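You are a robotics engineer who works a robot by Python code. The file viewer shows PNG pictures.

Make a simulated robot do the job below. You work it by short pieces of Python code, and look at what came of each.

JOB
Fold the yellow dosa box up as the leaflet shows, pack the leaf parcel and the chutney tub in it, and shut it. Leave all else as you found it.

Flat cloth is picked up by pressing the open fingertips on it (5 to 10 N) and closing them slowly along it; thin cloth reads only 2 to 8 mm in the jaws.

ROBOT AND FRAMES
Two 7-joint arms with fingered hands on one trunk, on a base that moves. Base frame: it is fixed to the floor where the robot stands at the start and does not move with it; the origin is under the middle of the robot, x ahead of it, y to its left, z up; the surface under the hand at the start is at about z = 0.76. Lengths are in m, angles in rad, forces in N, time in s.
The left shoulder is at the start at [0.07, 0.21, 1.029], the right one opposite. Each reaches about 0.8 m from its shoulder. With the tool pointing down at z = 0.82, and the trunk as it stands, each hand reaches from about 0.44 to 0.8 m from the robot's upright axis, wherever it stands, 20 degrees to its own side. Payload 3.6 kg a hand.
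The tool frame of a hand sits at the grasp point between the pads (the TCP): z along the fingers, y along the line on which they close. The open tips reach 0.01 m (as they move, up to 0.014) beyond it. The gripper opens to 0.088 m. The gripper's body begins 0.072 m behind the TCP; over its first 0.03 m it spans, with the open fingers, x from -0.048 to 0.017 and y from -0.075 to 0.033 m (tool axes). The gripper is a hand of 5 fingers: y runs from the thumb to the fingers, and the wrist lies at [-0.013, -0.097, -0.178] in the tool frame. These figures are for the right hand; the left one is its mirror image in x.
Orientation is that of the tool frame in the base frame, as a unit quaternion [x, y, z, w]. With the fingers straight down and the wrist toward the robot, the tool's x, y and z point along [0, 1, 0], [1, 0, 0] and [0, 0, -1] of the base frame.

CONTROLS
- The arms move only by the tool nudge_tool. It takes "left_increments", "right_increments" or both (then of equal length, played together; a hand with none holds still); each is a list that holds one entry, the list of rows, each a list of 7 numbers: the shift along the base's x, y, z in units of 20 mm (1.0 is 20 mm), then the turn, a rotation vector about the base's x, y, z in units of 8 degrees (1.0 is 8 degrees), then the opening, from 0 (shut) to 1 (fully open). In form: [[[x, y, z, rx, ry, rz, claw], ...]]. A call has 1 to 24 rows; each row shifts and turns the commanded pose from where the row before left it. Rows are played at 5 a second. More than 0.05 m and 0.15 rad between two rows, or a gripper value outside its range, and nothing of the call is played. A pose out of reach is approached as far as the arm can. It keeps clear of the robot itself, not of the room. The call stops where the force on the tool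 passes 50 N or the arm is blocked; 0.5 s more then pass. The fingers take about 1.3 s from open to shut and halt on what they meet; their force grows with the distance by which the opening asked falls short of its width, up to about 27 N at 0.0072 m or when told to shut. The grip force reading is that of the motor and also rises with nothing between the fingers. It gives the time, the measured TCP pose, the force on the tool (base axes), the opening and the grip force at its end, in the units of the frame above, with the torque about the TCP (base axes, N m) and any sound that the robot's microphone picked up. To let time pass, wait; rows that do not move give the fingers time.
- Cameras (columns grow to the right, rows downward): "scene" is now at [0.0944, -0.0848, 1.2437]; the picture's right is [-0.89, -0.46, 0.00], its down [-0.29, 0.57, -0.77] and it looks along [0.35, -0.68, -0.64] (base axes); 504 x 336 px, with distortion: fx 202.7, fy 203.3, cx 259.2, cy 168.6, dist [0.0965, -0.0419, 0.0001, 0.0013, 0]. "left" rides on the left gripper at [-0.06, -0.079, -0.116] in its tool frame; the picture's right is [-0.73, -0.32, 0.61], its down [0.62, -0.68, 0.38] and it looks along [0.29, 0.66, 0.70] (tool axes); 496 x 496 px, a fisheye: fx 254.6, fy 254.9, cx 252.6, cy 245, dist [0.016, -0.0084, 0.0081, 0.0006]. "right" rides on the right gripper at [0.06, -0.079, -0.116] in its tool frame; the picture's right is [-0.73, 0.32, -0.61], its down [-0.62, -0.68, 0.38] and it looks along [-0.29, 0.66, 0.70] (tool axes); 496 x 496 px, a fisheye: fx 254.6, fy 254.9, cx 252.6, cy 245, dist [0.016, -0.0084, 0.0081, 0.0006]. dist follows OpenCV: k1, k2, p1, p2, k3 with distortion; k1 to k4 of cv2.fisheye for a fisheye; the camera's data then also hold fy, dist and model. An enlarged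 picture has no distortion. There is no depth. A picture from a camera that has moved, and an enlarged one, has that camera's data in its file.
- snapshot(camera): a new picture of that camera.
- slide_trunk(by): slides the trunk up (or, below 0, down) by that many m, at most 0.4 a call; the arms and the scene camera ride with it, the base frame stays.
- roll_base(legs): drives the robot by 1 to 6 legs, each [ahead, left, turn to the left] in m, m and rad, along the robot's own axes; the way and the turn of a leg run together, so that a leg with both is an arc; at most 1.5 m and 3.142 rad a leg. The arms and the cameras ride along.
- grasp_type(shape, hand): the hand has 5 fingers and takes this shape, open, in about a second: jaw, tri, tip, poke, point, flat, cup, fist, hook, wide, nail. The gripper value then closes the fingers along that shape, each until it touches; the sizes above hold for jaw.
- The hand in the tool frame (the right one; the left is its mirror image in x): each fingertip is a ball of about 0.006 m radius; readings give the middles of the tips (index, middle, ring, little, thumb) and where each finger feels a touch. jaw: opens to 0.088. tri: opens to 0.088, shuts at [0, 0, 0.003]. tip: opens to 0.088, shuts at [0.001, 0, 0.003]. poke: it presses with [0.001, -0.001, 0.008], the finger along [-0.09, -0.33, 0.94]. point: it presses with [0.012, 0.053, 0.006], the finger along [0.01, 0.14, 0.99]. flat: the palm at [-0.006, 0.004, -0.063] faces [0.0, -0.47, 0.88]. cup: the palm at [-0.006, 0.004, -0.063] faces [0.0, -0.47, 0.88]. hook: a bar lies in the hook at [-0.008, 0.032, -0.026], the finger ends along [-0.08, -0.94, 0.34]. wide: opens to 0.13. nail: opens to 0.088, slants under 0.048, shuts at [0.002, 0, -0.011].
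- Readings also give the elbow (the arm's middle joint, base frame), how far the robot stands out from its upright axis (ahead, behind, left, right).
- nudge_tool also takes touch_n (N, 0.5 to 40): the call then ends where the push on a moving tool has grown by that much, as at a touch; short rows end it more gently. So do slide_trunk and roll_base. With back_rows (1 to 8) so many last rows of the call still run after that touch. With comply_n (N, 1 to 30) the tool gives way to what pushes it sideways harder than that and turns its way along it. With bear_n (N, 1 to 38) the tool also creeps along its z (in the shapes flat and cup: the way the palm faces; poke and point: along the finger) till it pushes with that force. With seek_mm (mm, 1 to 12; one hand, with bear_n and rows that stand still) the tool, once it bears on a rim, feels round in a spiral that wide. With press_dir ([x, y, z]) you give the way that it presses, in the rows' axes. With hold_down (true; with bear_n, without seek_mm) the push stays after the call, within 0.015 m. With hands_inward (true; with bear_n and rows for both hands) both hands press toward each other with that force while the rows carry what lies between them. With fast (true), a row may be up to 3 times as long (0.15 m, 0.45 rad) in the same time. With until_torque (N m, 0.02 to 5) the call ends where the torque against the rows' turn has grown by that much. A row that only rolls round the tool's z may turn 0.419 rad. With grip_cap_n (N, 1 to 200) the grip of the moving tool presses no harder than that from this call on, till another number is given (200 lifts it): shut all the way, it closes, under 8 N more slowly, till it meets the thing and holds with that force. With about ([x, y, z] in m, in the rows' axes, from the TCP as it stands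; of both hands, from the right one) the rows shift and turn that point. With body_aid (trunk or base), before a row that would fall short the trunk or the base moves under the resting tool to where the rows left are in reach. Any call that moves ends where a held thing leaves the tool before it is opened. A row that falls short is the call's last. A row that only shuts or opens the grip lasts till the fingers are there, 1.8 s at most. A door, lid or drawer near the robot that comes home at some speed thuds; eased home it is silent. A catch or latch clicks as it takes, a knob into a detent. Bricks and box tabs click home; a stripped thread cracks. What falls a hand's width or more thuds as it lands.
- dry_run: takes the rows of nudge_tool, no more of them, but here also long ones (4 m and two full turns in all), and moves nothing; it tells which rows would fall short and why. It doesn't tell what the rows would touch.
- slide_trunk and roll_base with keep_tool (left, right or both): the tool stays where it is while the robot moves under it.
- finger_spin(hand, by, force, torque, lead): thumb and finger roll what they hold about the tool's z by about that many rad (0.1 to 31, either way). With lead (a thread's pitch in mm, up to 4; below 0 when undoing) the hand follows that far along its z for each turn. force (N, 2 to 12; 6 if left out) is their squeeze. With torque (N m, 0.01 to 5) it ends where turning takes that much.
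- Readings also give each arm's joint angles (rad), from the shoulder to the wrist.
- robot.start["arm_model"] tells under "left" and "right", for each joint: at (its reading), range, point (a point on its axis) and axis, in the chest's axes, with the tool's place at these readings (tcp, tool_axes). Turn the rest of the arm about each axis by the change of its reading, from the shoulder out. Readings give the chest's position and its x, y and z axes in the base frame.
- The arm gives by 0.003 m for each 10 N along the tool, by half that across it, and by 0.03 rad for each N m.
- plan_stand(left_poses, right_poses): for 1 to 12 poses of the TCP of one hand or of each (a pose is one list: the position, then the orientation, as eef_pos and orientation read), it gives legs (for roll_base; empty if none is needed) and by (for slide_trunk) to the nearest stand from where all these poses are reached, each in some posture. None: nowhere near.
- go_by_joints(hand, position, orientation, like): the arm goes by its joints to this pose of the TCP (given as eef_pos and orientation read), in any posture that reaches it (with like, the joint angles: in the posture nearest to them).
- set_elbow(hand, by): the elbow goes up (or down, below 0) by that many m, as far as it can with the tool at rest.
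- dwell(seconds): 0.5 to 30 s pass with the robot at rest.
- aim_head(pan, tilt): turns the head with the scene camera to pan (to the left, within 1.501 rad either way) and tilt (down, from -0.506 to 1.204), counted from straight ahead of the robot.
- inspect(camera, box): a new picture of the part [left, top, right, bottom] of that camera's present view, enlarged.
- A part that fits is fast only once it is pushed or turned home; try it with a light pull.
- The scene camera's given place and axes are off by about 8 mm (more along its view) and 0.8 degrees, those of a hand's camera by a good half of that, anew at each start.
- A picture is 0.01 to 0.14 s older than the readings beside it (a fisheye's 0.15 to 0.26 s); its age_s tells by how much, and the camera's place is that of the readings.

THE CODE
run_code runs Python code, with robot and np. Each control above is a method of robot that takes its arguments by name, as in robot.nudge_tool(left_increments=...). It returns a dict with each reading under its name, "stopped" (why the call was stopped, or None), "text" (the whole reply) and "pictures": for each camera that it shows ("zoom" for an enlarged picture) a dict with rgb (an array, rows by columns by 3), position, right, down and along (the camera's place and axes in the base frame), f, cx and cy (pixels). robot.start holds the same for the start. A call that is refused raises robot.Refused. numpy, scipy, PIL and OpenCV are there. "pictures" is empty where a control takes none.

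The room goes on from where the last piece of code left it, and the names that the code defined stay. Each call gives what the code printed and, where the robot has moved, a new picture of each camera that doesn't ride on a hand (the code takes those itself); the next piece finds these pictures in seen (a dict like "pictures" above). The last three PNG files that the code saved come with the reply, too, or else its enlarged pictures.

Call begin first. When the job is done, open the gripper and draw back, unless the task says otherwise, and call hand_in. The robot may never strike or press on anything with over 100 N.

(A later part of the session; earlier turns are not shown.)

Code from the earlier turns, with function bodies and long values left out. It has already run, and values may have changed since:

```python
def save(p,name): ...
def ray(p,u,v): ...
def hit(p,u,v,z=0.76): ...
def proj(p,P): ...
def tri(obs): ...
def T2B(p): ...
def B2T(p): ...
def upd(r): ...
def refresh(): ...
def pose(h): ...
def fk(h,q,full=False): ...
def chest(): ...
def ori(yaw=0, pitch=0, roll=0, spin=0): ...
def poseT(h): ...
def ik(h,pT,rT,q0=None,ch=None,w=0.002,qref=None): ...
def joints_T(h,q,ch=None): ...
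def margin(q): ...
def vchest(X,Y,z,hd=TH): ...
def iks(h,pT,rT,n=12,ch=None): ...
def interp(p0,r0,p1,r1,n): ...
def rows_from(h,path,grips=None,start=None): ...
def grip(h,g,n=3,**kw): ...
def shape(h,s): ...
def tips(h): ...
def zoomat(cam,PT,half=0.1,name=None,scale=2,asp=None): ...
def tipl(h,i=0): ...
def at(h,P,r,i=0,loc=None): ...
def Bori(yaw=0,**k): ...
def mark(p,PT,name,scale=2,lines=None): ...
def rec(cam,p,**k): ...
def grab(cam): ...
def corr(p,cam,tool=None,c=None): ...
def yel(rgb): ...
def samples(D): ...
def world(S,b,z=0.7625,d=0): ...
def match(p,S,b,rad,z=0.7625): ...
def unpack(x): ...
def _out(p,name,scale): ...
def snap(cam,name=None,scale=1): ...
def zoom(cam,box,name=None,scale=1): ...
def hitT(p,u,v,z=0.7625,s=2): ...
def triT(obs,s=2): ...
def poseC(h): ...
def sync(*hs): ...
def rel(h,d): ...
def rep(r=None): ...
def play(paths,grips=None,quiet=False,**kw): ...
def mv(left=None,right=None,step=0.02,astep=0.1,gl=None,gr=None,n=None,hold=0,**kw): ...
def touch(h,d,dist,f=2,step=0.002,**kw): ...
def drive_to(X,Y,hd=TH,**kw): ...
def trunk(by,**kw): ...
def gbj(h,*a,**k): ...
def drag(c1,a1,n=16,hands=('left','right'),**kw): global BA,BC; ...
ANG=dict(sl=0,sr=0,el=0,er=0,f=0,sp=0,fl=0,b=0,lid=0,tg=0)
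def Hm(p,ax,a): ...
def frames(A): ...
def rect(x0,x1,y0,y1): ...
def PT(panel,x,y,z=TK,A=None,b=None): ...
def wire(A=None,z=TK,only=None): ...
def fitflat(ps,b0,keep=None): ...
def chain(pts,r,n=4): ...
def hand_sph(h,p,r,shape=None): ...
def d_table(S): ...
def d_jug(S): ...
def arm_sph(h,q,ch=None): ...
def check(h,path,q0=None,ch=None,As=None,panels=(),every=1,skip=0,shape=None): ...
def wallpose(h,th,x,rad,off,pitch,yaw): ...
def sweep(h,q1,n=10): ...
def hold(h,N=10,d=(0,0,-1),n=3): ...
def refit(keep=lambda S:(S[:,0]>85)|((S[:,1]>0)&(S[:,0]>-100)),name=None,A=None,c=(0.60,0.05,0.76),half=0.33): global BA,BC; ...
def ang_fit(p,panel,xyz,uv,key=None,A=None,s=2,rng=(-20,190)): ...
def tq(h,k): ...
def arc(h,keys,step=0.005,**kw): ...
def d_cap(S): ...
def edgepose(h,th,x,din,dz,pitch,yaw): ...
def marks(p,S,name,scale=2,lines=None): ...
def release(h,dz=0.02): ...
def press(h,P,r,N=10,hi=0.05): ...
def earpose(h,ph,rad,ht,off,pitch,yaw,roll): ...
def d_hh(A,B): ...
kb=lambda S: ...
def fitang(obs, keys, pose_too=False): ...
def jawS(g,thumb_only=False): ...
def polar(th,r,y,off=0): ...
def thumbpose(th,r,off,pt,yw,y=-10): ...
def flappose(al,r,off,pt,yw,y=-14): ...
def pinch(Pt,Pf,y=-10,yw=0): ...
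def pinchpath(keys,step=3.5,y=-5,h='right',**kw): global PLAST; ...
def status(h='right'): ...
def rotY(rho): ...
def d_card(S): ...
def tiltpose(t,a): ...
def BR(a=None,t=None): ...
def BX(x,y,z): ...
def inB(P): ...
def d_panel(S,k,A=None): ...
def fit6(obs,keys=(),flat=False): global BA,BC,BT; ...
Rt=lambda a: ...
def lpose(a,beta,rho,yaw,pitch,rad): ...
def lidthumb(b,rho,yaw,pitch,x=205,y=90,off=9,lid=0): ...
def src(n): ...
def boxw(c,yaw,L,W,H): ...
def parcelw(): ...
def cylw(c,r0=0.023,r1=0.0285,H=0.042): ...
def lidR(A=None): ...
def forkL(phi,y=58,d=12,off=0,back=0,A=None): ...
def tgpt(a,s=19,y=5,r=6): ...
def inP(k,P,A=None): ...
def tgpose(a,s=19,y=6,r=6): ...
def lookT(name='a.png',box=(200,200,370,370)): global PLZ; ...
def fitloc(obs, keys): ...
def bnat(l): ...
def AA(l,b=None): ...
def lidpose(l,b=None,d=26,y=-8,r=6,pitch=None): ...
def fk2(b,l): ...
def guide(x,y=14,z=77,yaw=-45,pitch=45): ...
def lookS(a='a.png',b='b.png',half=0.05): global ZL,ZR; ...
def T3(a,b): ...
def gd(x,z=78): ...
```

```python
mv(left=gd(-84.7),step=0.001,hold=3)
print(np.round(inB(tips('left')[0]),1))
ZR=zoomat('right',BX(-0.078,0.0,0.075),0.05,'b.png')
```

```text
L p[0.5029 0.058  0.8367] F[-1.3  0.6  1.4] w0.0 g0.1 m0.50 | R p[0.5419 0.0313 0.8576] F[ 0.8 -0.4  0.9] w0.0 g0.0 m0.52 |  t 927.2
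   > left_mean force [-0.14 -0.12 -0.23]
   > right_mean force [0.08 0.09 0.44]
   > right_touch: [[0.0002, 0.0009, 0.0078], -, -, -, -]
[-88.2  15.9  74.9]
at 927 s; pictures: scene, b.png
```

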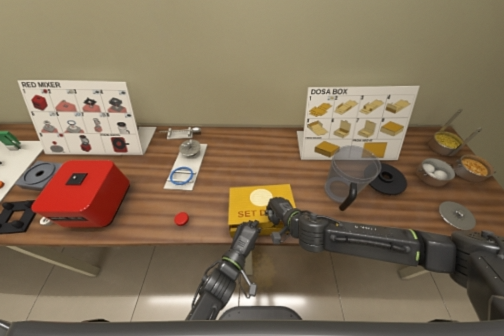

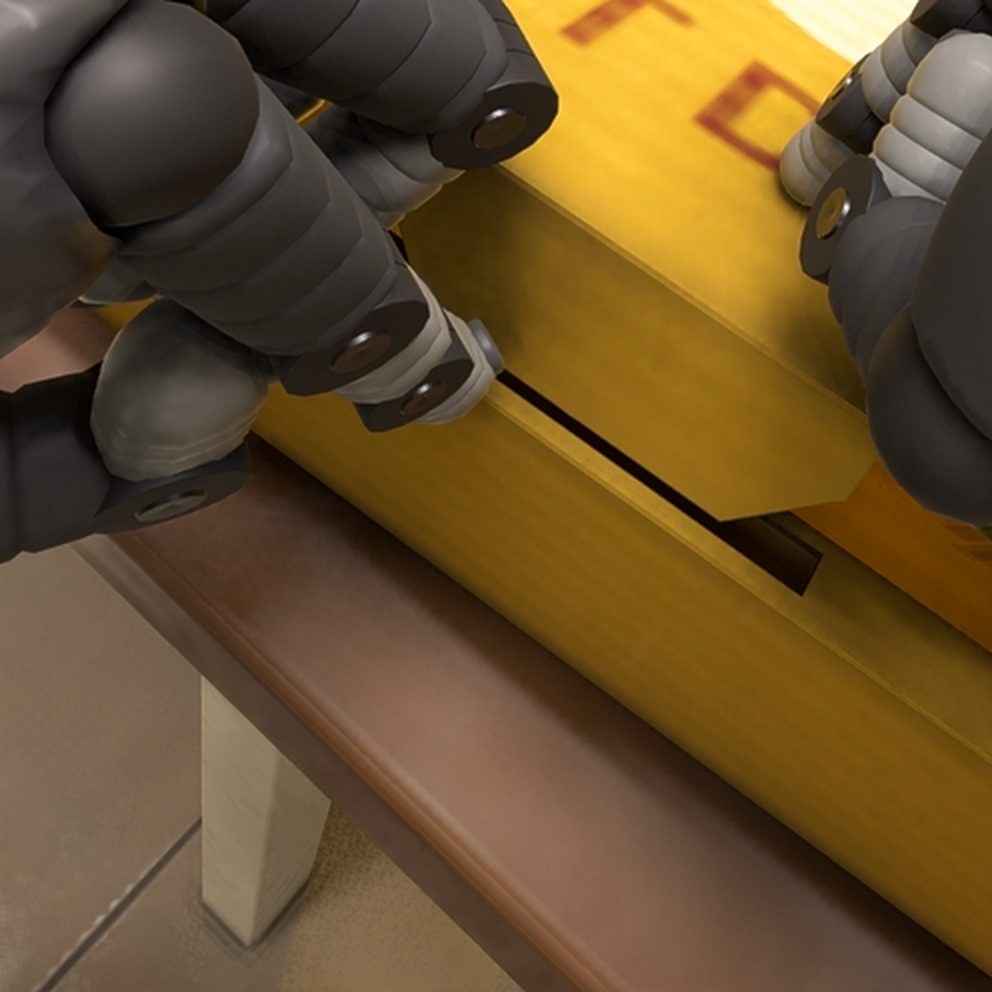

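```python
mv(left=gd(-83),step=0.0008,hold=3)
print(np.round(inB(tips('left')[0]),1))
ZR=zoomat('right',BX(-0.078,0.0,0.075),0.05,'a.png')
mv(right=rel('right',[-0.0007,0,-0.0065]),step=0.001,hold=3)
print(np.round(inB(tips('right')[0]),1),np.round(inB(tips('left')[0]),1))
ZR=zoomat('right',BX(-0.078,0.0,0.075),0.05,'b.png')
ZL=zoomat('left',BX(-0.078,0.0,0.075),0.05,'c.png')
```

```text
L p[0.5047 0.0571 0.8375] F[ 0.3 -0.1 -0.7] w0.0 g0.0 m0.50 | R p[0.5419 0.0313 0.8575] F[-1.1 -0.5  0.2] w0.0 g0.1 m0.52 |  t 928.7
   > left_mean force [ 0.07  0.11 -0.08]
   > right_mean force [0.29 0.08 0.74]
   > right_touch: [[0.0, 0.0009, 0.0086], -, -, -, -]
[-86.4  14.9  75.7]
L p[0.5044 0.0571 0.8376] F[ 0.2 -0.9 -0.1] w0.0 g0.1 m0.50 | R p[0.5415 0.031  0.8535] F[-0.3 -1.   5. ] w0.0 g0.0 m0.53 |  t 930.8
   > left_mean force [-0.03  0.11  0.15]
   > right_mean force [-0.04 -0.3   4.13]
   > right_touch: [[-0.0008, 0.003, 0.008], -, -, -, -]
[-46.4  -7.7  92.7] [-86.8  14.9  75.8]
at 931 s; pictures: scene, a.png, b.png, c.png
```

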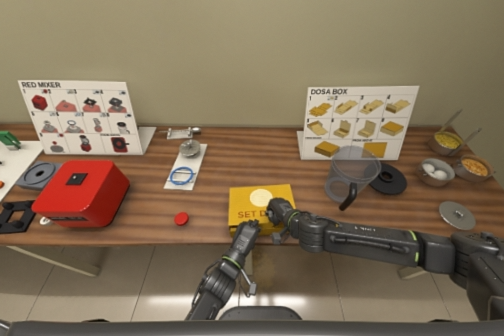

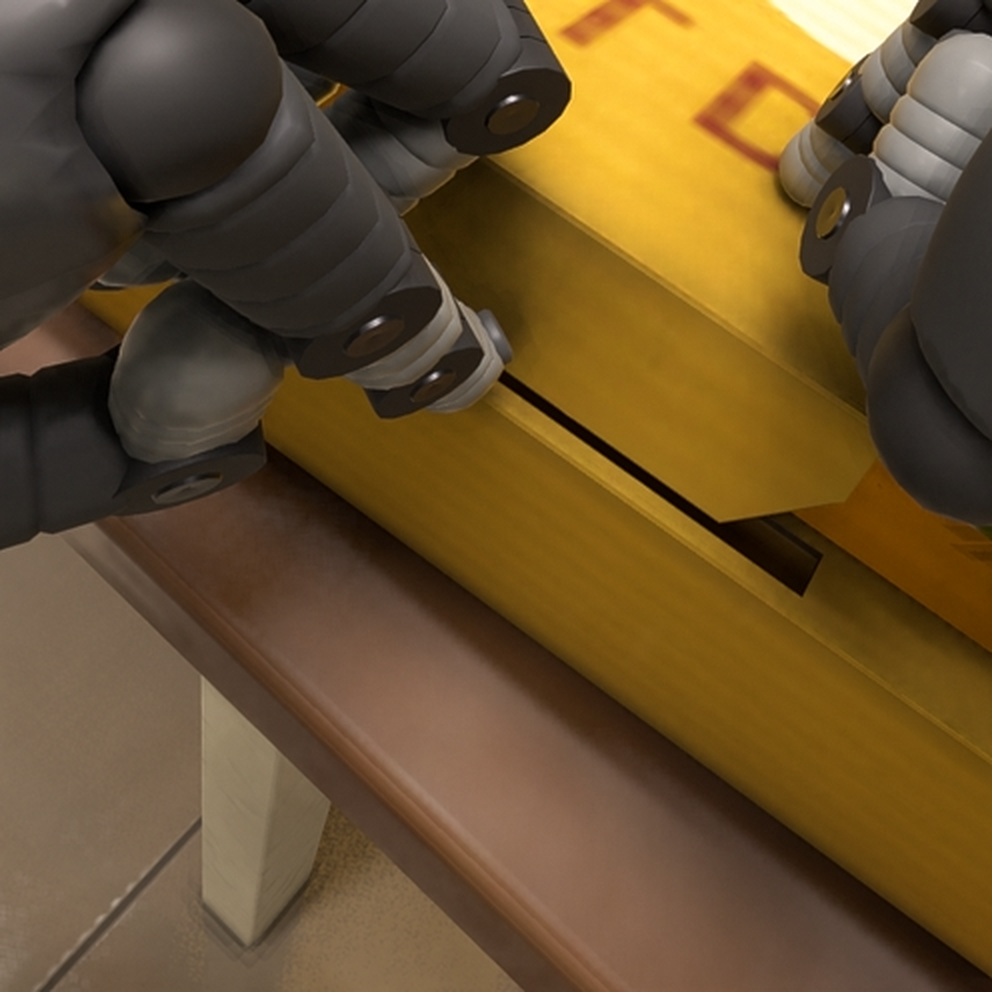

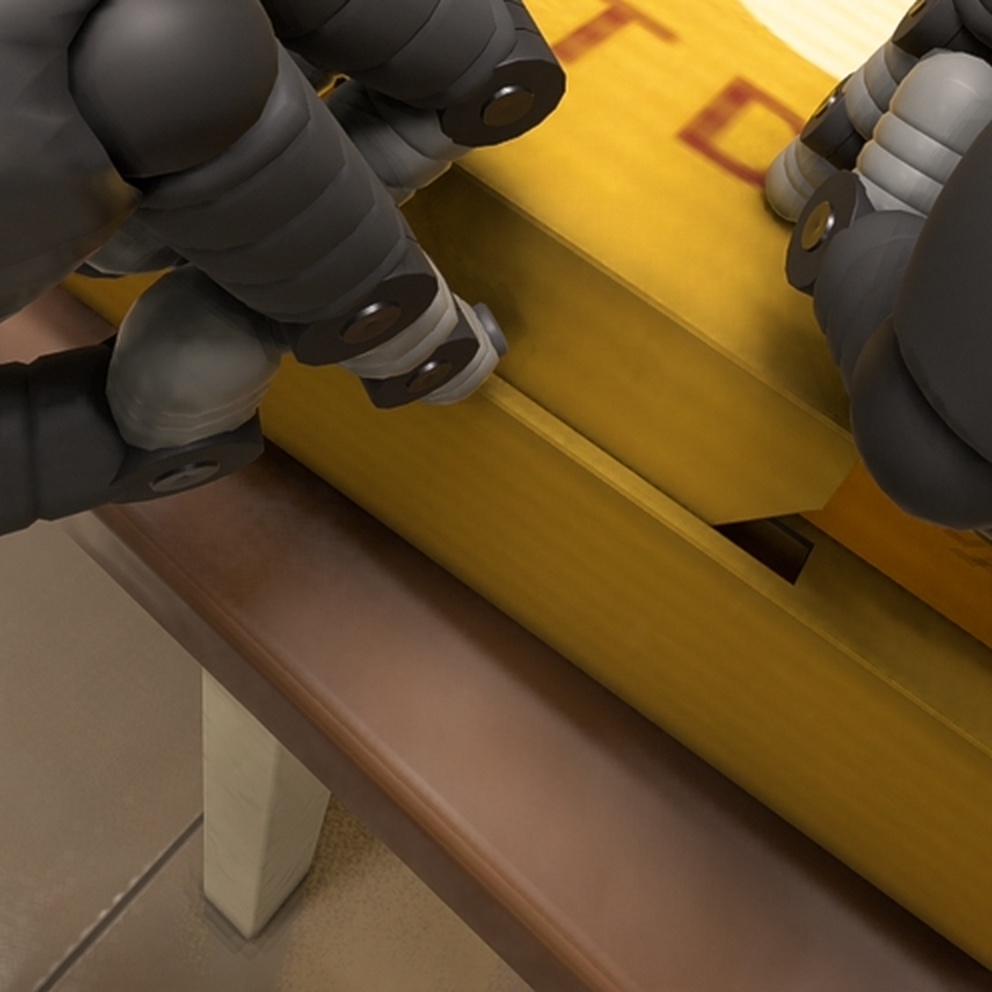

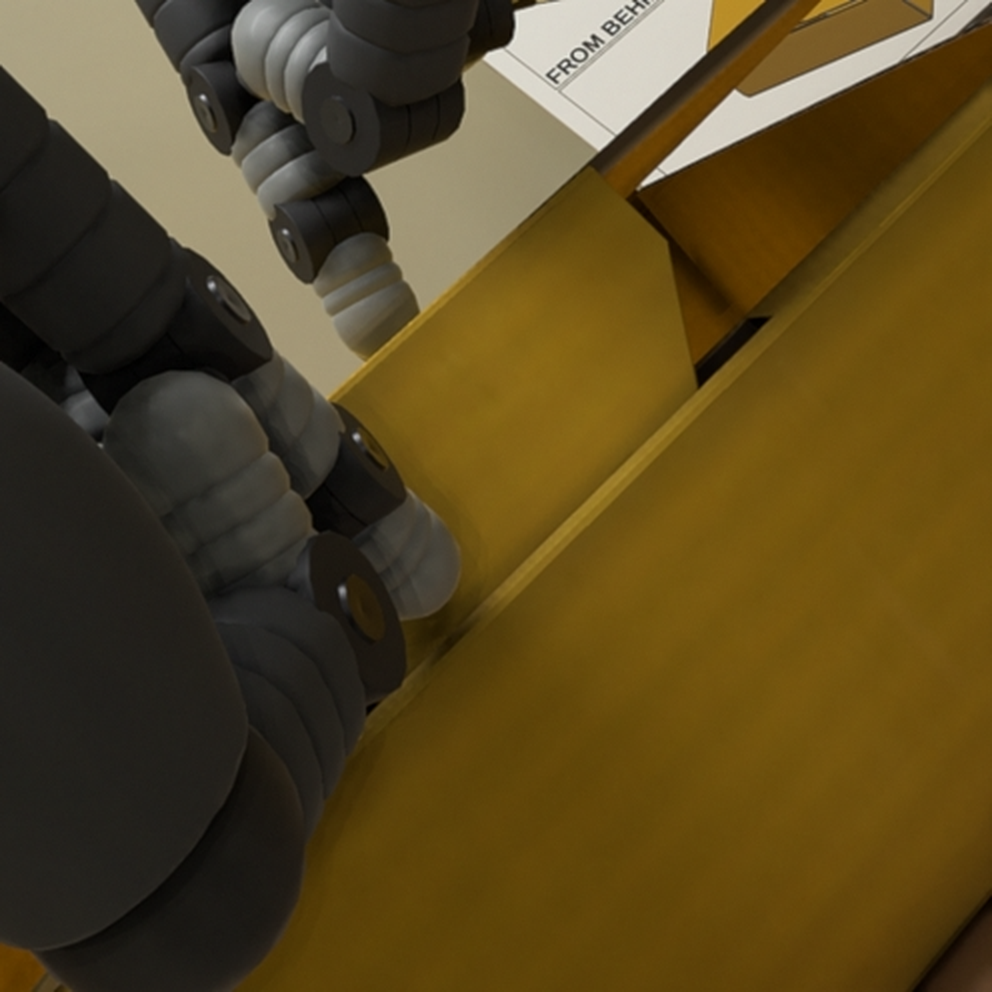

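```python
mv(left=gd(-79),step=0.0008,hold=3)
print(np.round(inB(tips('right')[0]),1),np.round(inB(tips('left')[0]),1))
ZR=zoomat('right',BX(-0.078,0.0,0.075),0.05,'b.png')
ZL=zoomat('left',BX(-0.078,0.0,0.075),0.05,'c.png')
```

```text
L p[0.5081 0.0607 0.8382] F[-2.9  0.  -0.1] w0.0 g0.1 m0.50 | R p[0.5423 0.031  0.853 ] F[ 0.6 -0.1  2.3] w0.0 g0.0 m0.53 |  t 933.2
   > left_mean force [-2.33 -0.16 -0.27]
   > left_touch: [[0.0031, 0.0029, 0.0075], -, -, -, -]
   > right_mean force [ 0.55 -0.19  1.05]
   > right_touch: [[-0.0012, 0.0038, 0.0077], -, -, -, -]
[-43.6  -7.9  91.6] [-78.1  17.6  77.6]
at 933 s; pictures: scene, b.png, c.png
```

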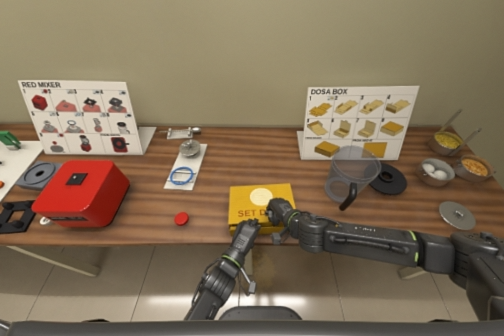

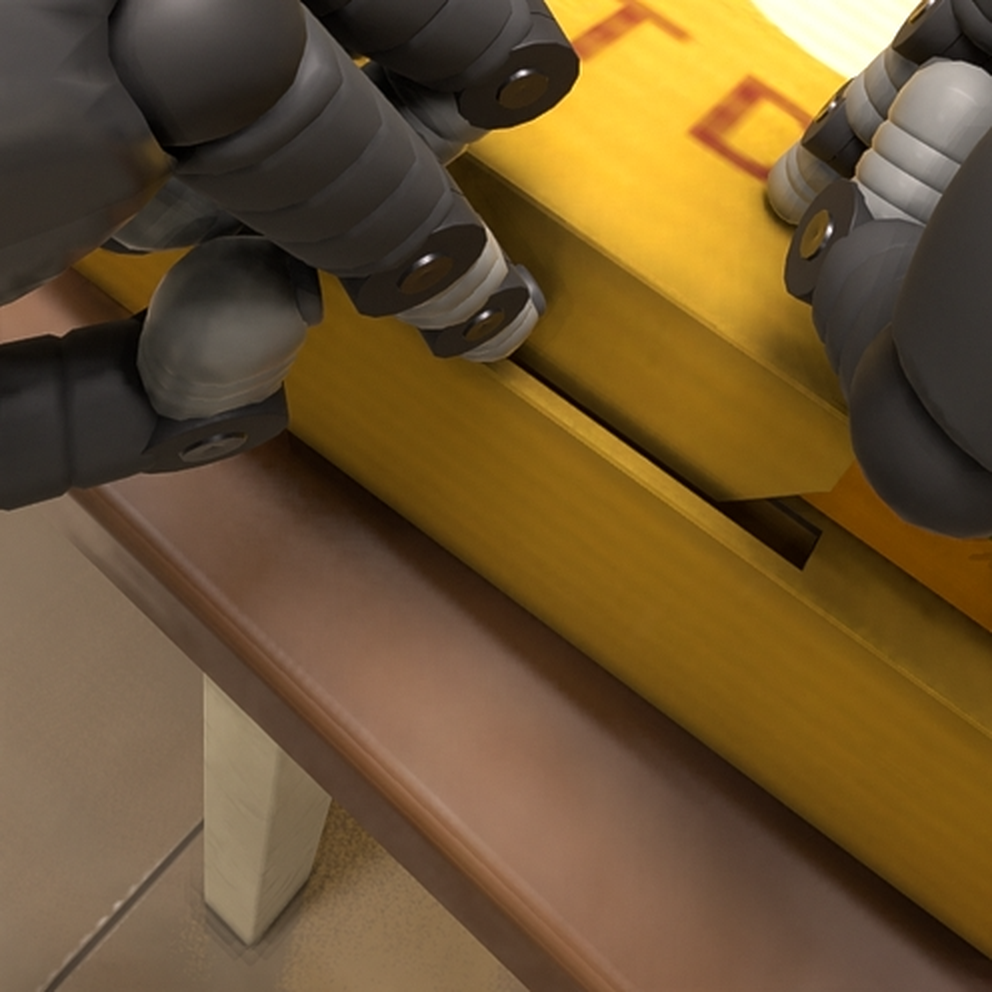

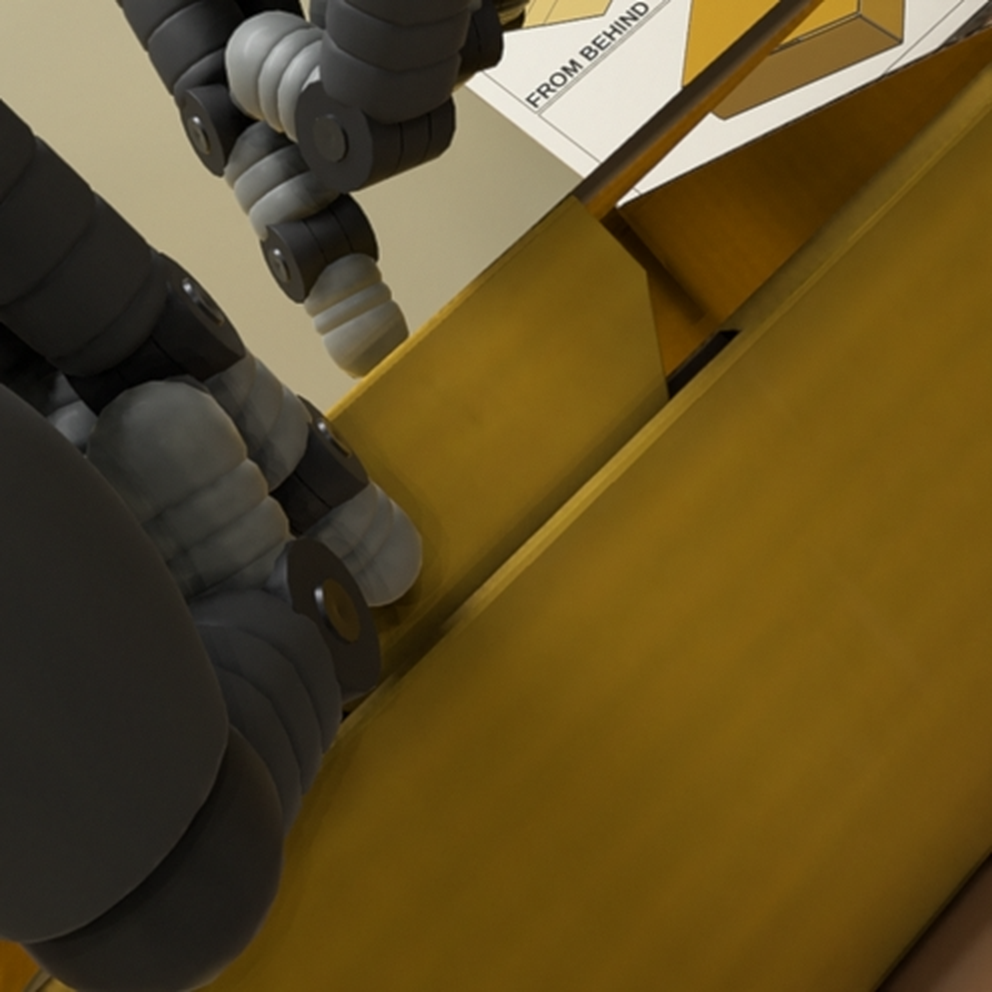

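```python
mv(left=gd(-81.5),right=rel('right',[-0.0005,0,-0.005]),step=0.001,hold=2)
mv(left=guide(-128,35,90,yaw=-35,pitch=42),step=0.006,hold=2)
print(np.round(inB(tips('right')[0]),1))
ZR=zoomat('right',BX(-0.078,0.0,0.075),0.06,'b.png')
ZL=zoomat('left',BX(-0.078,0.0,0.075),0.06,'c.png')
```

```text
L p[0.5042 0.0587 0.8374] F[-0.8 -0.3 -0.9] w0.0 g0.0 m0.50 | R p[0.5405 0.032  0.8479] F[0.6 0.3 0. ] w0.0 g0.0 m0.54 |  t 935.5
   > left_mean force [-0.14  0.19  0.07]
   > right_mean force [0.38 0.   0.74]
   > right_touch: [[-0.0015, 0.0019, 0.0071], -, -, -, -]
L p[0.4597 0.0749 0.8493] F[-0.9  0.5  0. ] w0.0 g0.0 m0.54 | R p[0.5404 0.0322 0.848 ] F[0.1 0.9 0.5] w0.0 g0.1 m0.54 |  t 938.7
   > left_mean force [-0.11  0.21  0.14]
   > right_mean force [0.02 0.24 0.73]
   > right_touch: [[-0.0021, 0.002, 0.0081], -, -, -, -]
[-46.1  -7.6  87.1]
at 939 s; pictures: scene, b.png, c.png
```

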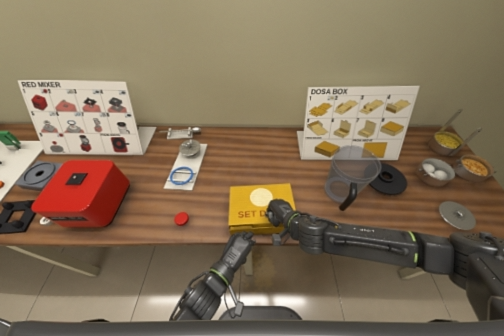

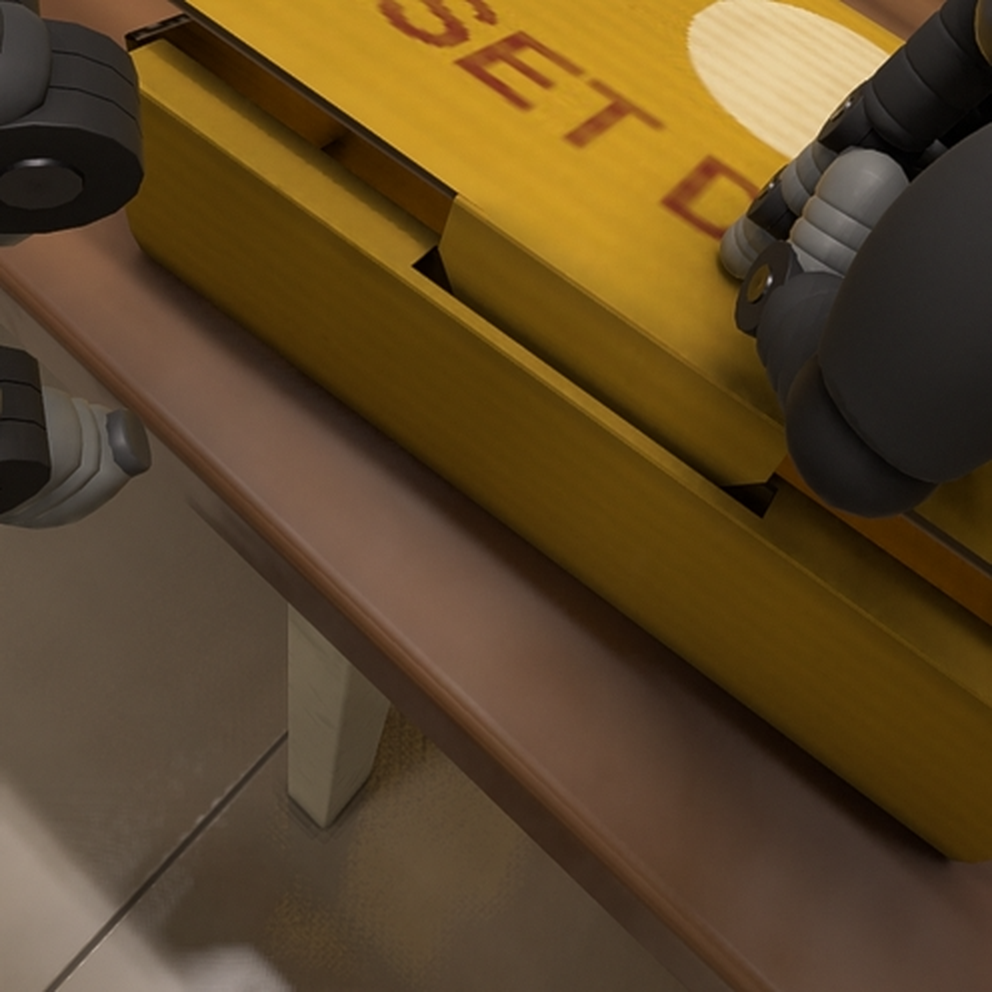

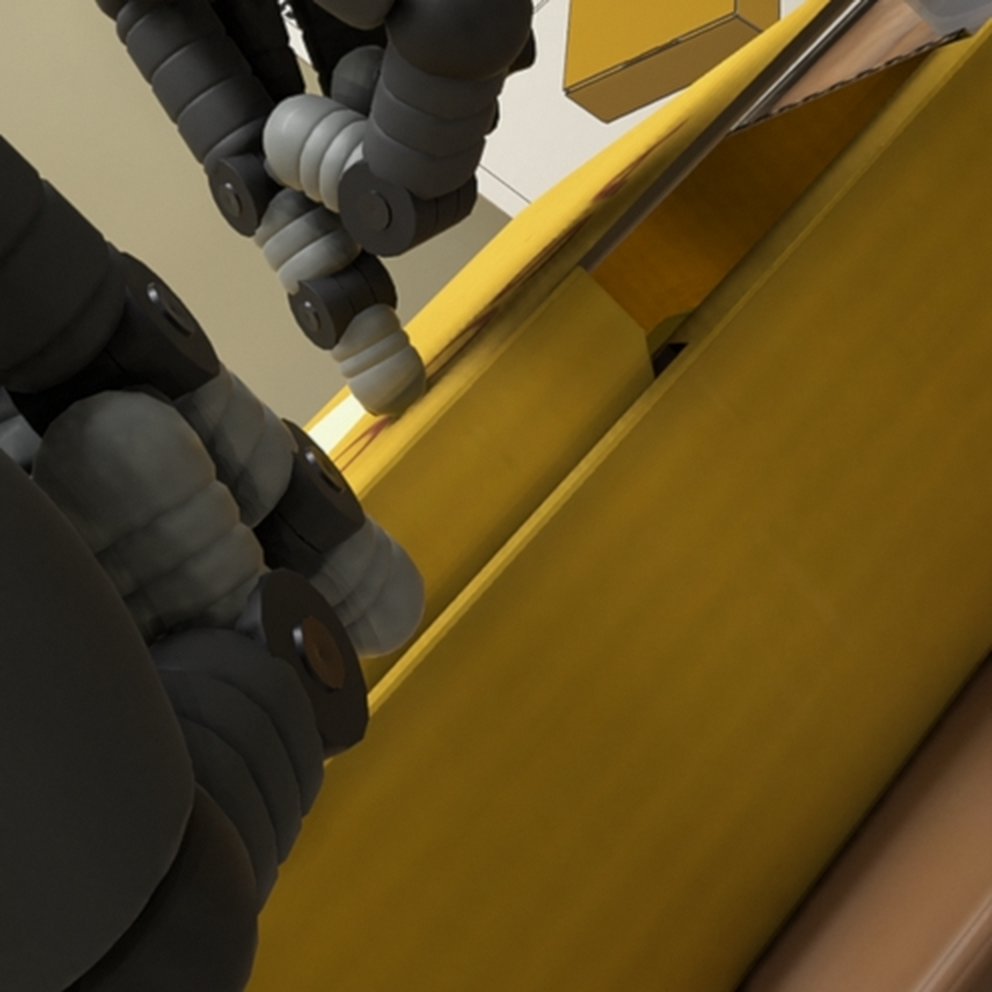

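```python
r=mv(right=rel('right',[-0.002,0,-0.022]),step=0.001,touch_n=7,hold=2)
print(np.round(inB(tips('right')[0]),1), [l for l in r['text'].split('\n') if 'heard' in l])
ZR=zoomat('right',BX(-0.078,0.0,0.07),0.08,'b.png')
ZL=zoomat('left',BX(-0.078,0.0,0.07),0.08,'c.png')
```

```text
! ended at chunk 0
L p[0.4598 0.0749 0.8493] F[0.3 0.1 0.4] w0.0 g0.1 m0.54 | R p[0.5397 0.0317 0.836 ] F[ 1.2 -0.5  1.5] w0.0 g0.1 m0.58 |  t 942.6
   > right_touch: [[-0.0029, 0.005, 0.0082], -, -, -, -]
   > heard: click
   > stopped in row 17 (right hand): the force on the tool changed by as much as was asked; the commanded pose now lies on the row's line, as far along as the tool got
[-46.8  -7.9  75.1] ['heard: click']
at 943 s; pictures: scene, b.png, c.png
```

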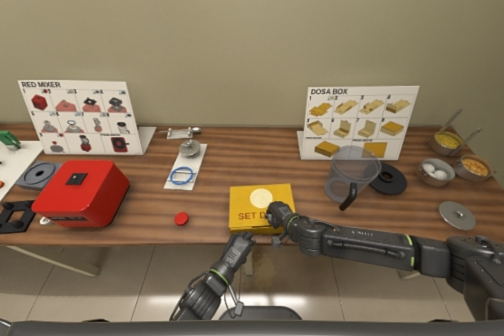

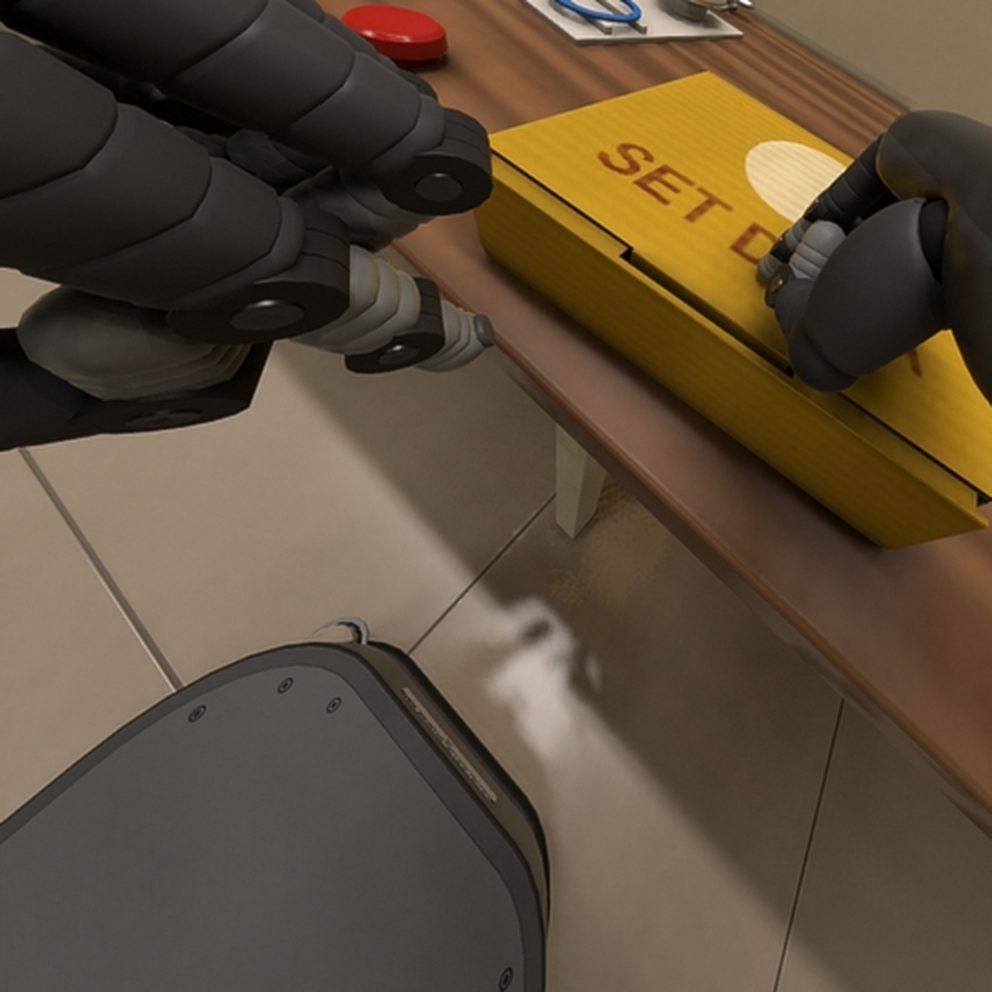

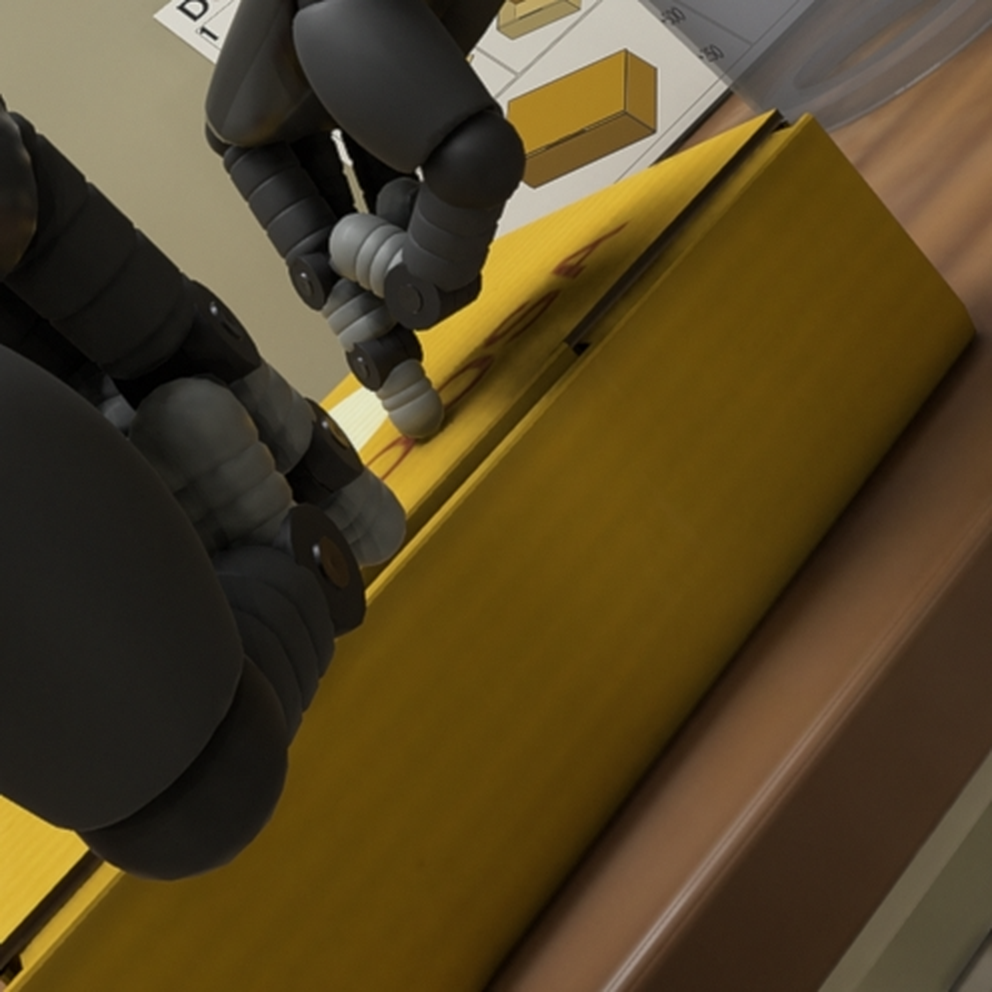

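```python
r=mv(right=rel('right',[0,0,-0.003]),step=0.001,hold=3)
print(np.round(inB(tips('right')[0]),1))
r=mv(right=rel('right',[0,0,0.012]),step=0.0012,hold=2)
r=mv(right=rel('right',[0,-0.01,0.05]),step=0.008,hold=2)
ZL=zoomat('left',BX(-0.078,0.0,0.07),0.08,'c.png')
pr=snap('right','b.png',2)
```

```text
L p[0.4594 0.0747 0.8494] F[-0.4  0.  -0.3] w0.0 g0.1 m0.54 | R p[0.5387 0.0312 0.8348] F[ 0.3 -0.9  5.4] w0.0 g0.0 m0.58 |  t 944.1
   > left_mean force [ 0.27 -0.13 -0.16]
   > right_mean force [-0.11 -0.36  5.67]
   > right_touch: [[-0.0032, 0.0061, 0.0075], -, -, -, -]
[-48.2  -6.7  75. ]
L p[0.4599 0.0749 0.8493] F[ 0.7 -0.4 -0.3] w0.0 g0.1 m0.54 | R p[0.5385 0.0299 0.843 ] F[-0.8  0.5  0.4] w0.0 g0.0 m0.56 |  t 946.8
   > left_mean force [-0.23 -0.03  0.42]
   > right_mean force [-0.08  0.31  0.04]
L p[0.4598 0.0749 0.8492] F[-0.3  0.3 -0.3] w0.0 g0.1 m0.54 | R p[0.5385 0.021  0.8921] F[-0.2  0.9 -0.6] w0.0 g0.0 m0.39 |  t 948.7
   > left_mean force [-0.16  0.43 -0.45]
   > right_mean force [ 0.07  0.56 -0.12]
at 949 s; pictures: scene, c.png, b.png
```

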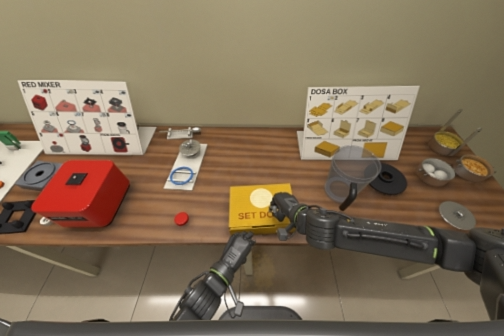

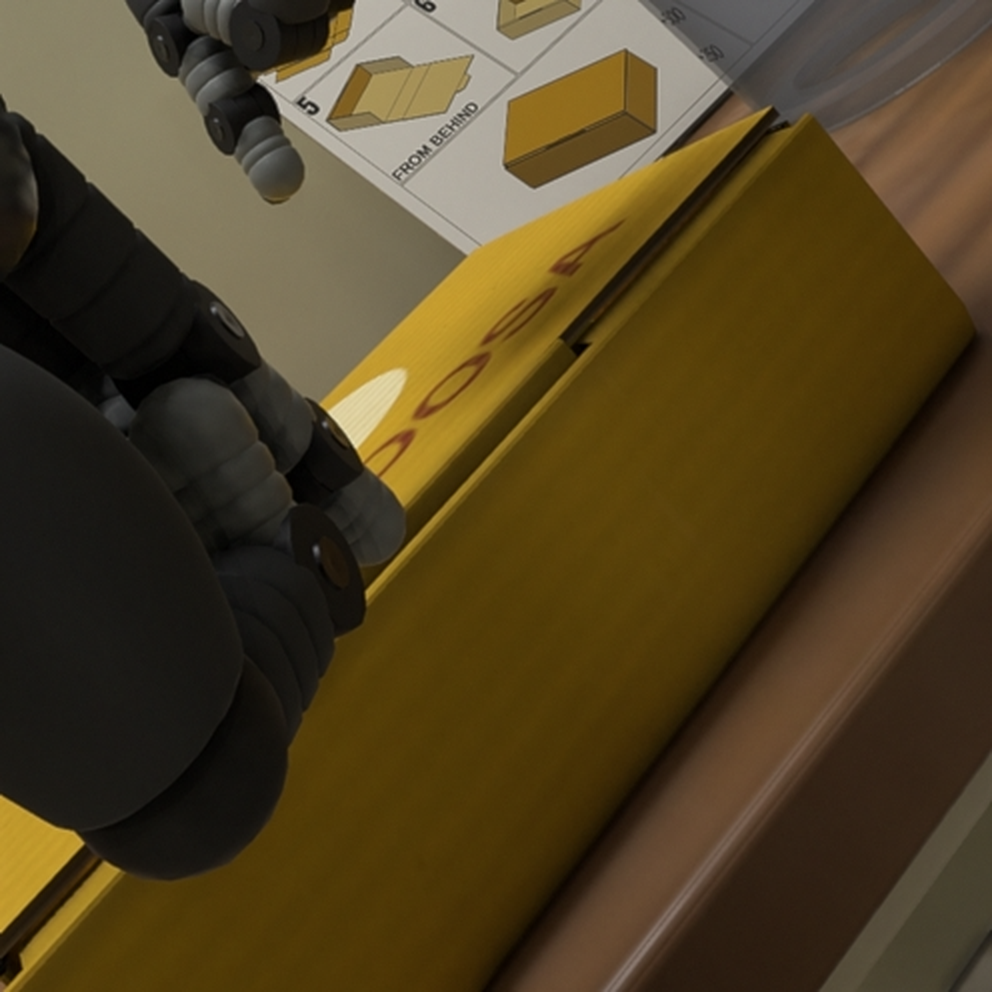

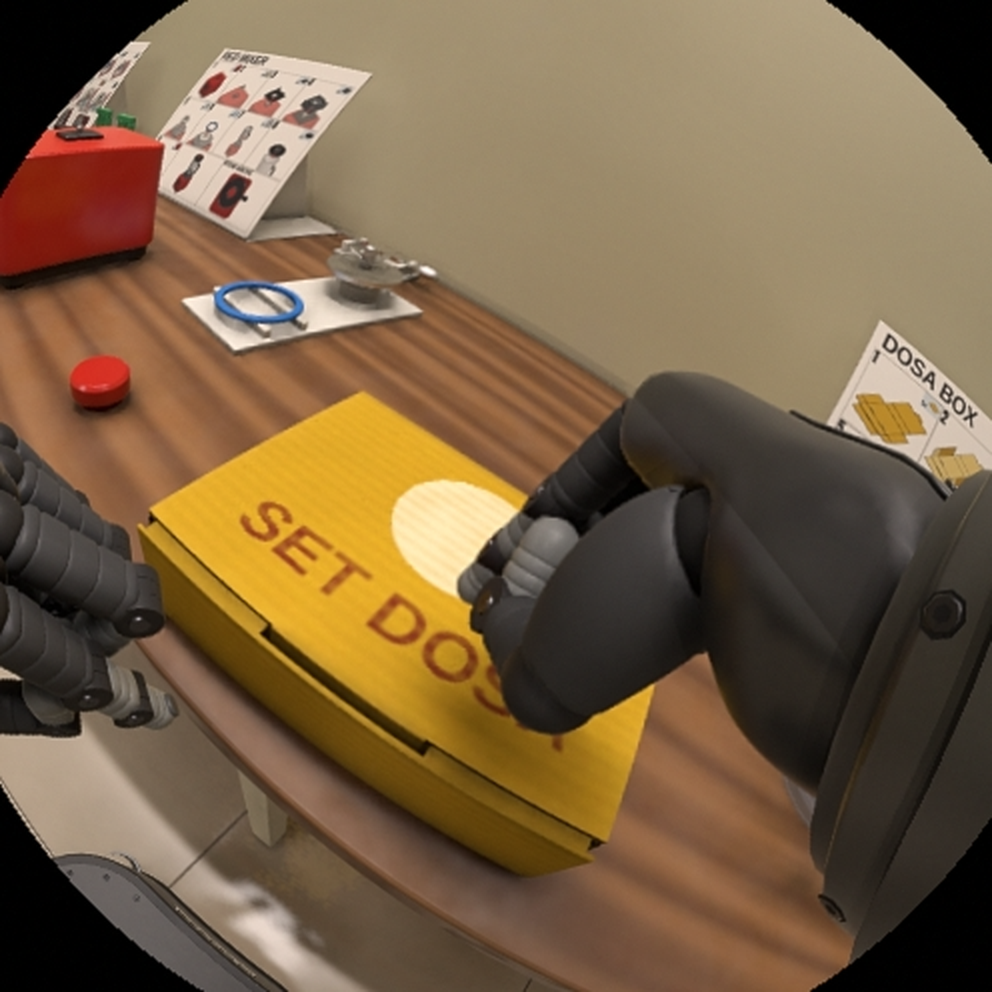

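```python
drive_to(0.07,0.045)
tl=(np.array([0.50,0.26,0.93]),ori(-60,pitch=40)); tr=(np.array([0.49,-0.12,0.95]),ori(45,pitch=25))
mid=(poseC('left')[0]+[-0.0,0.08,0.05],poseC('left')[1])
ANG.update(b=89,lid=90)
check('left',interp(*poseC('left'),*mid,2)+interp(*mid,*tl,3),panels=('lid','f'))
check('right',interp(*poseC('right'),*tr,3),panels=('lid','f'),shape='jaw')
mv(left=mid,step=0.015,quiet=True)
mv(left=tl,right=tr,step=0.015,hold=1)
shape('left','jaw'); shape('right','jaw')
ZL=zoomat('left',BX(0,0.05,0.035),0.16,'a.png')
ZR=zoomat('right',BX(0,-0.05,0.035),0.16,'b.png')
ZS=zoomat('scene',BX(0,0,0.035),0.2,'c.png')
```

```text
base [0.0683 0.0409] -0.769 None
0 [0.401 0.11  0.875] e0,0.00 m0.41 tab133(0) jug350 lid:108(0) f:105(0) [-0.6  0.4 -0.4  2.1 -0.4 -0.   0.5]
1 [0.401 0.15  0.9  ] e0,0.00 m0.31 tab154(0) jug385 lid:117(0) f:116(0) [-0.6  0.6 -0.3  2.2 -0.3 -0.   0.5]
2 [0.434 0.187 0.91 ] e0,0.00 m0.37 tab150(0) jug405 lid:104(0) f:104(0) [-0.5  0.9 -0.4  2.1 -0.2  0.1  0.7]
3 [0.467 0.223 0.92 ] e0,0.00 m0.51 tab153(0) jug428 lid:111(0) f:113(0) [-0.2  1.1 -0.5  2.  -0.1  0.3  0.9]
4 [0.5  0.26 0.93] e0,0.00 m0.72 tab162(0) jug456 lid:137(0) f:140(0) [ 0.1  1.2 -0.7  1.8 -0.3  0.6  1.1]
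0 [ 0.484 -0.032  0.911] e0,0.00 m0.33 tab136(0) jug139 lid:87(30) f:93(0) [ 0.7  1.  -1.5  2.2 -0.1 -0.7  1.5]
1 [ 0.487 -0.076  0.931] e0,0.00 m0.30 tab149(0) jug119 lid:104(0) f:104(0) [ 0.8  1.1 -1.5  2.2 -0.1 -0.5  1.4]
2 [ 0.49 -0.12  0.95] e0,0.00 m0.32 tab164(0) jug100 lid:133(0) f:134(0) [ 0.9  1.3 -1.6  2.2 -0.2 -0.2  1.3]
L p[0.4998 0.2575 0.9278] F[-0.4 -0.3  0.5] w0.0 g0.0 m0.73 | R p[ 0.4899 -0.12    0.952 ] F[-0.1  0.4  0.1] w0.0 g0.2 m0.31 |  t 955.0
at 958 s; pictures: scene, a.png, b.png, c.png
```

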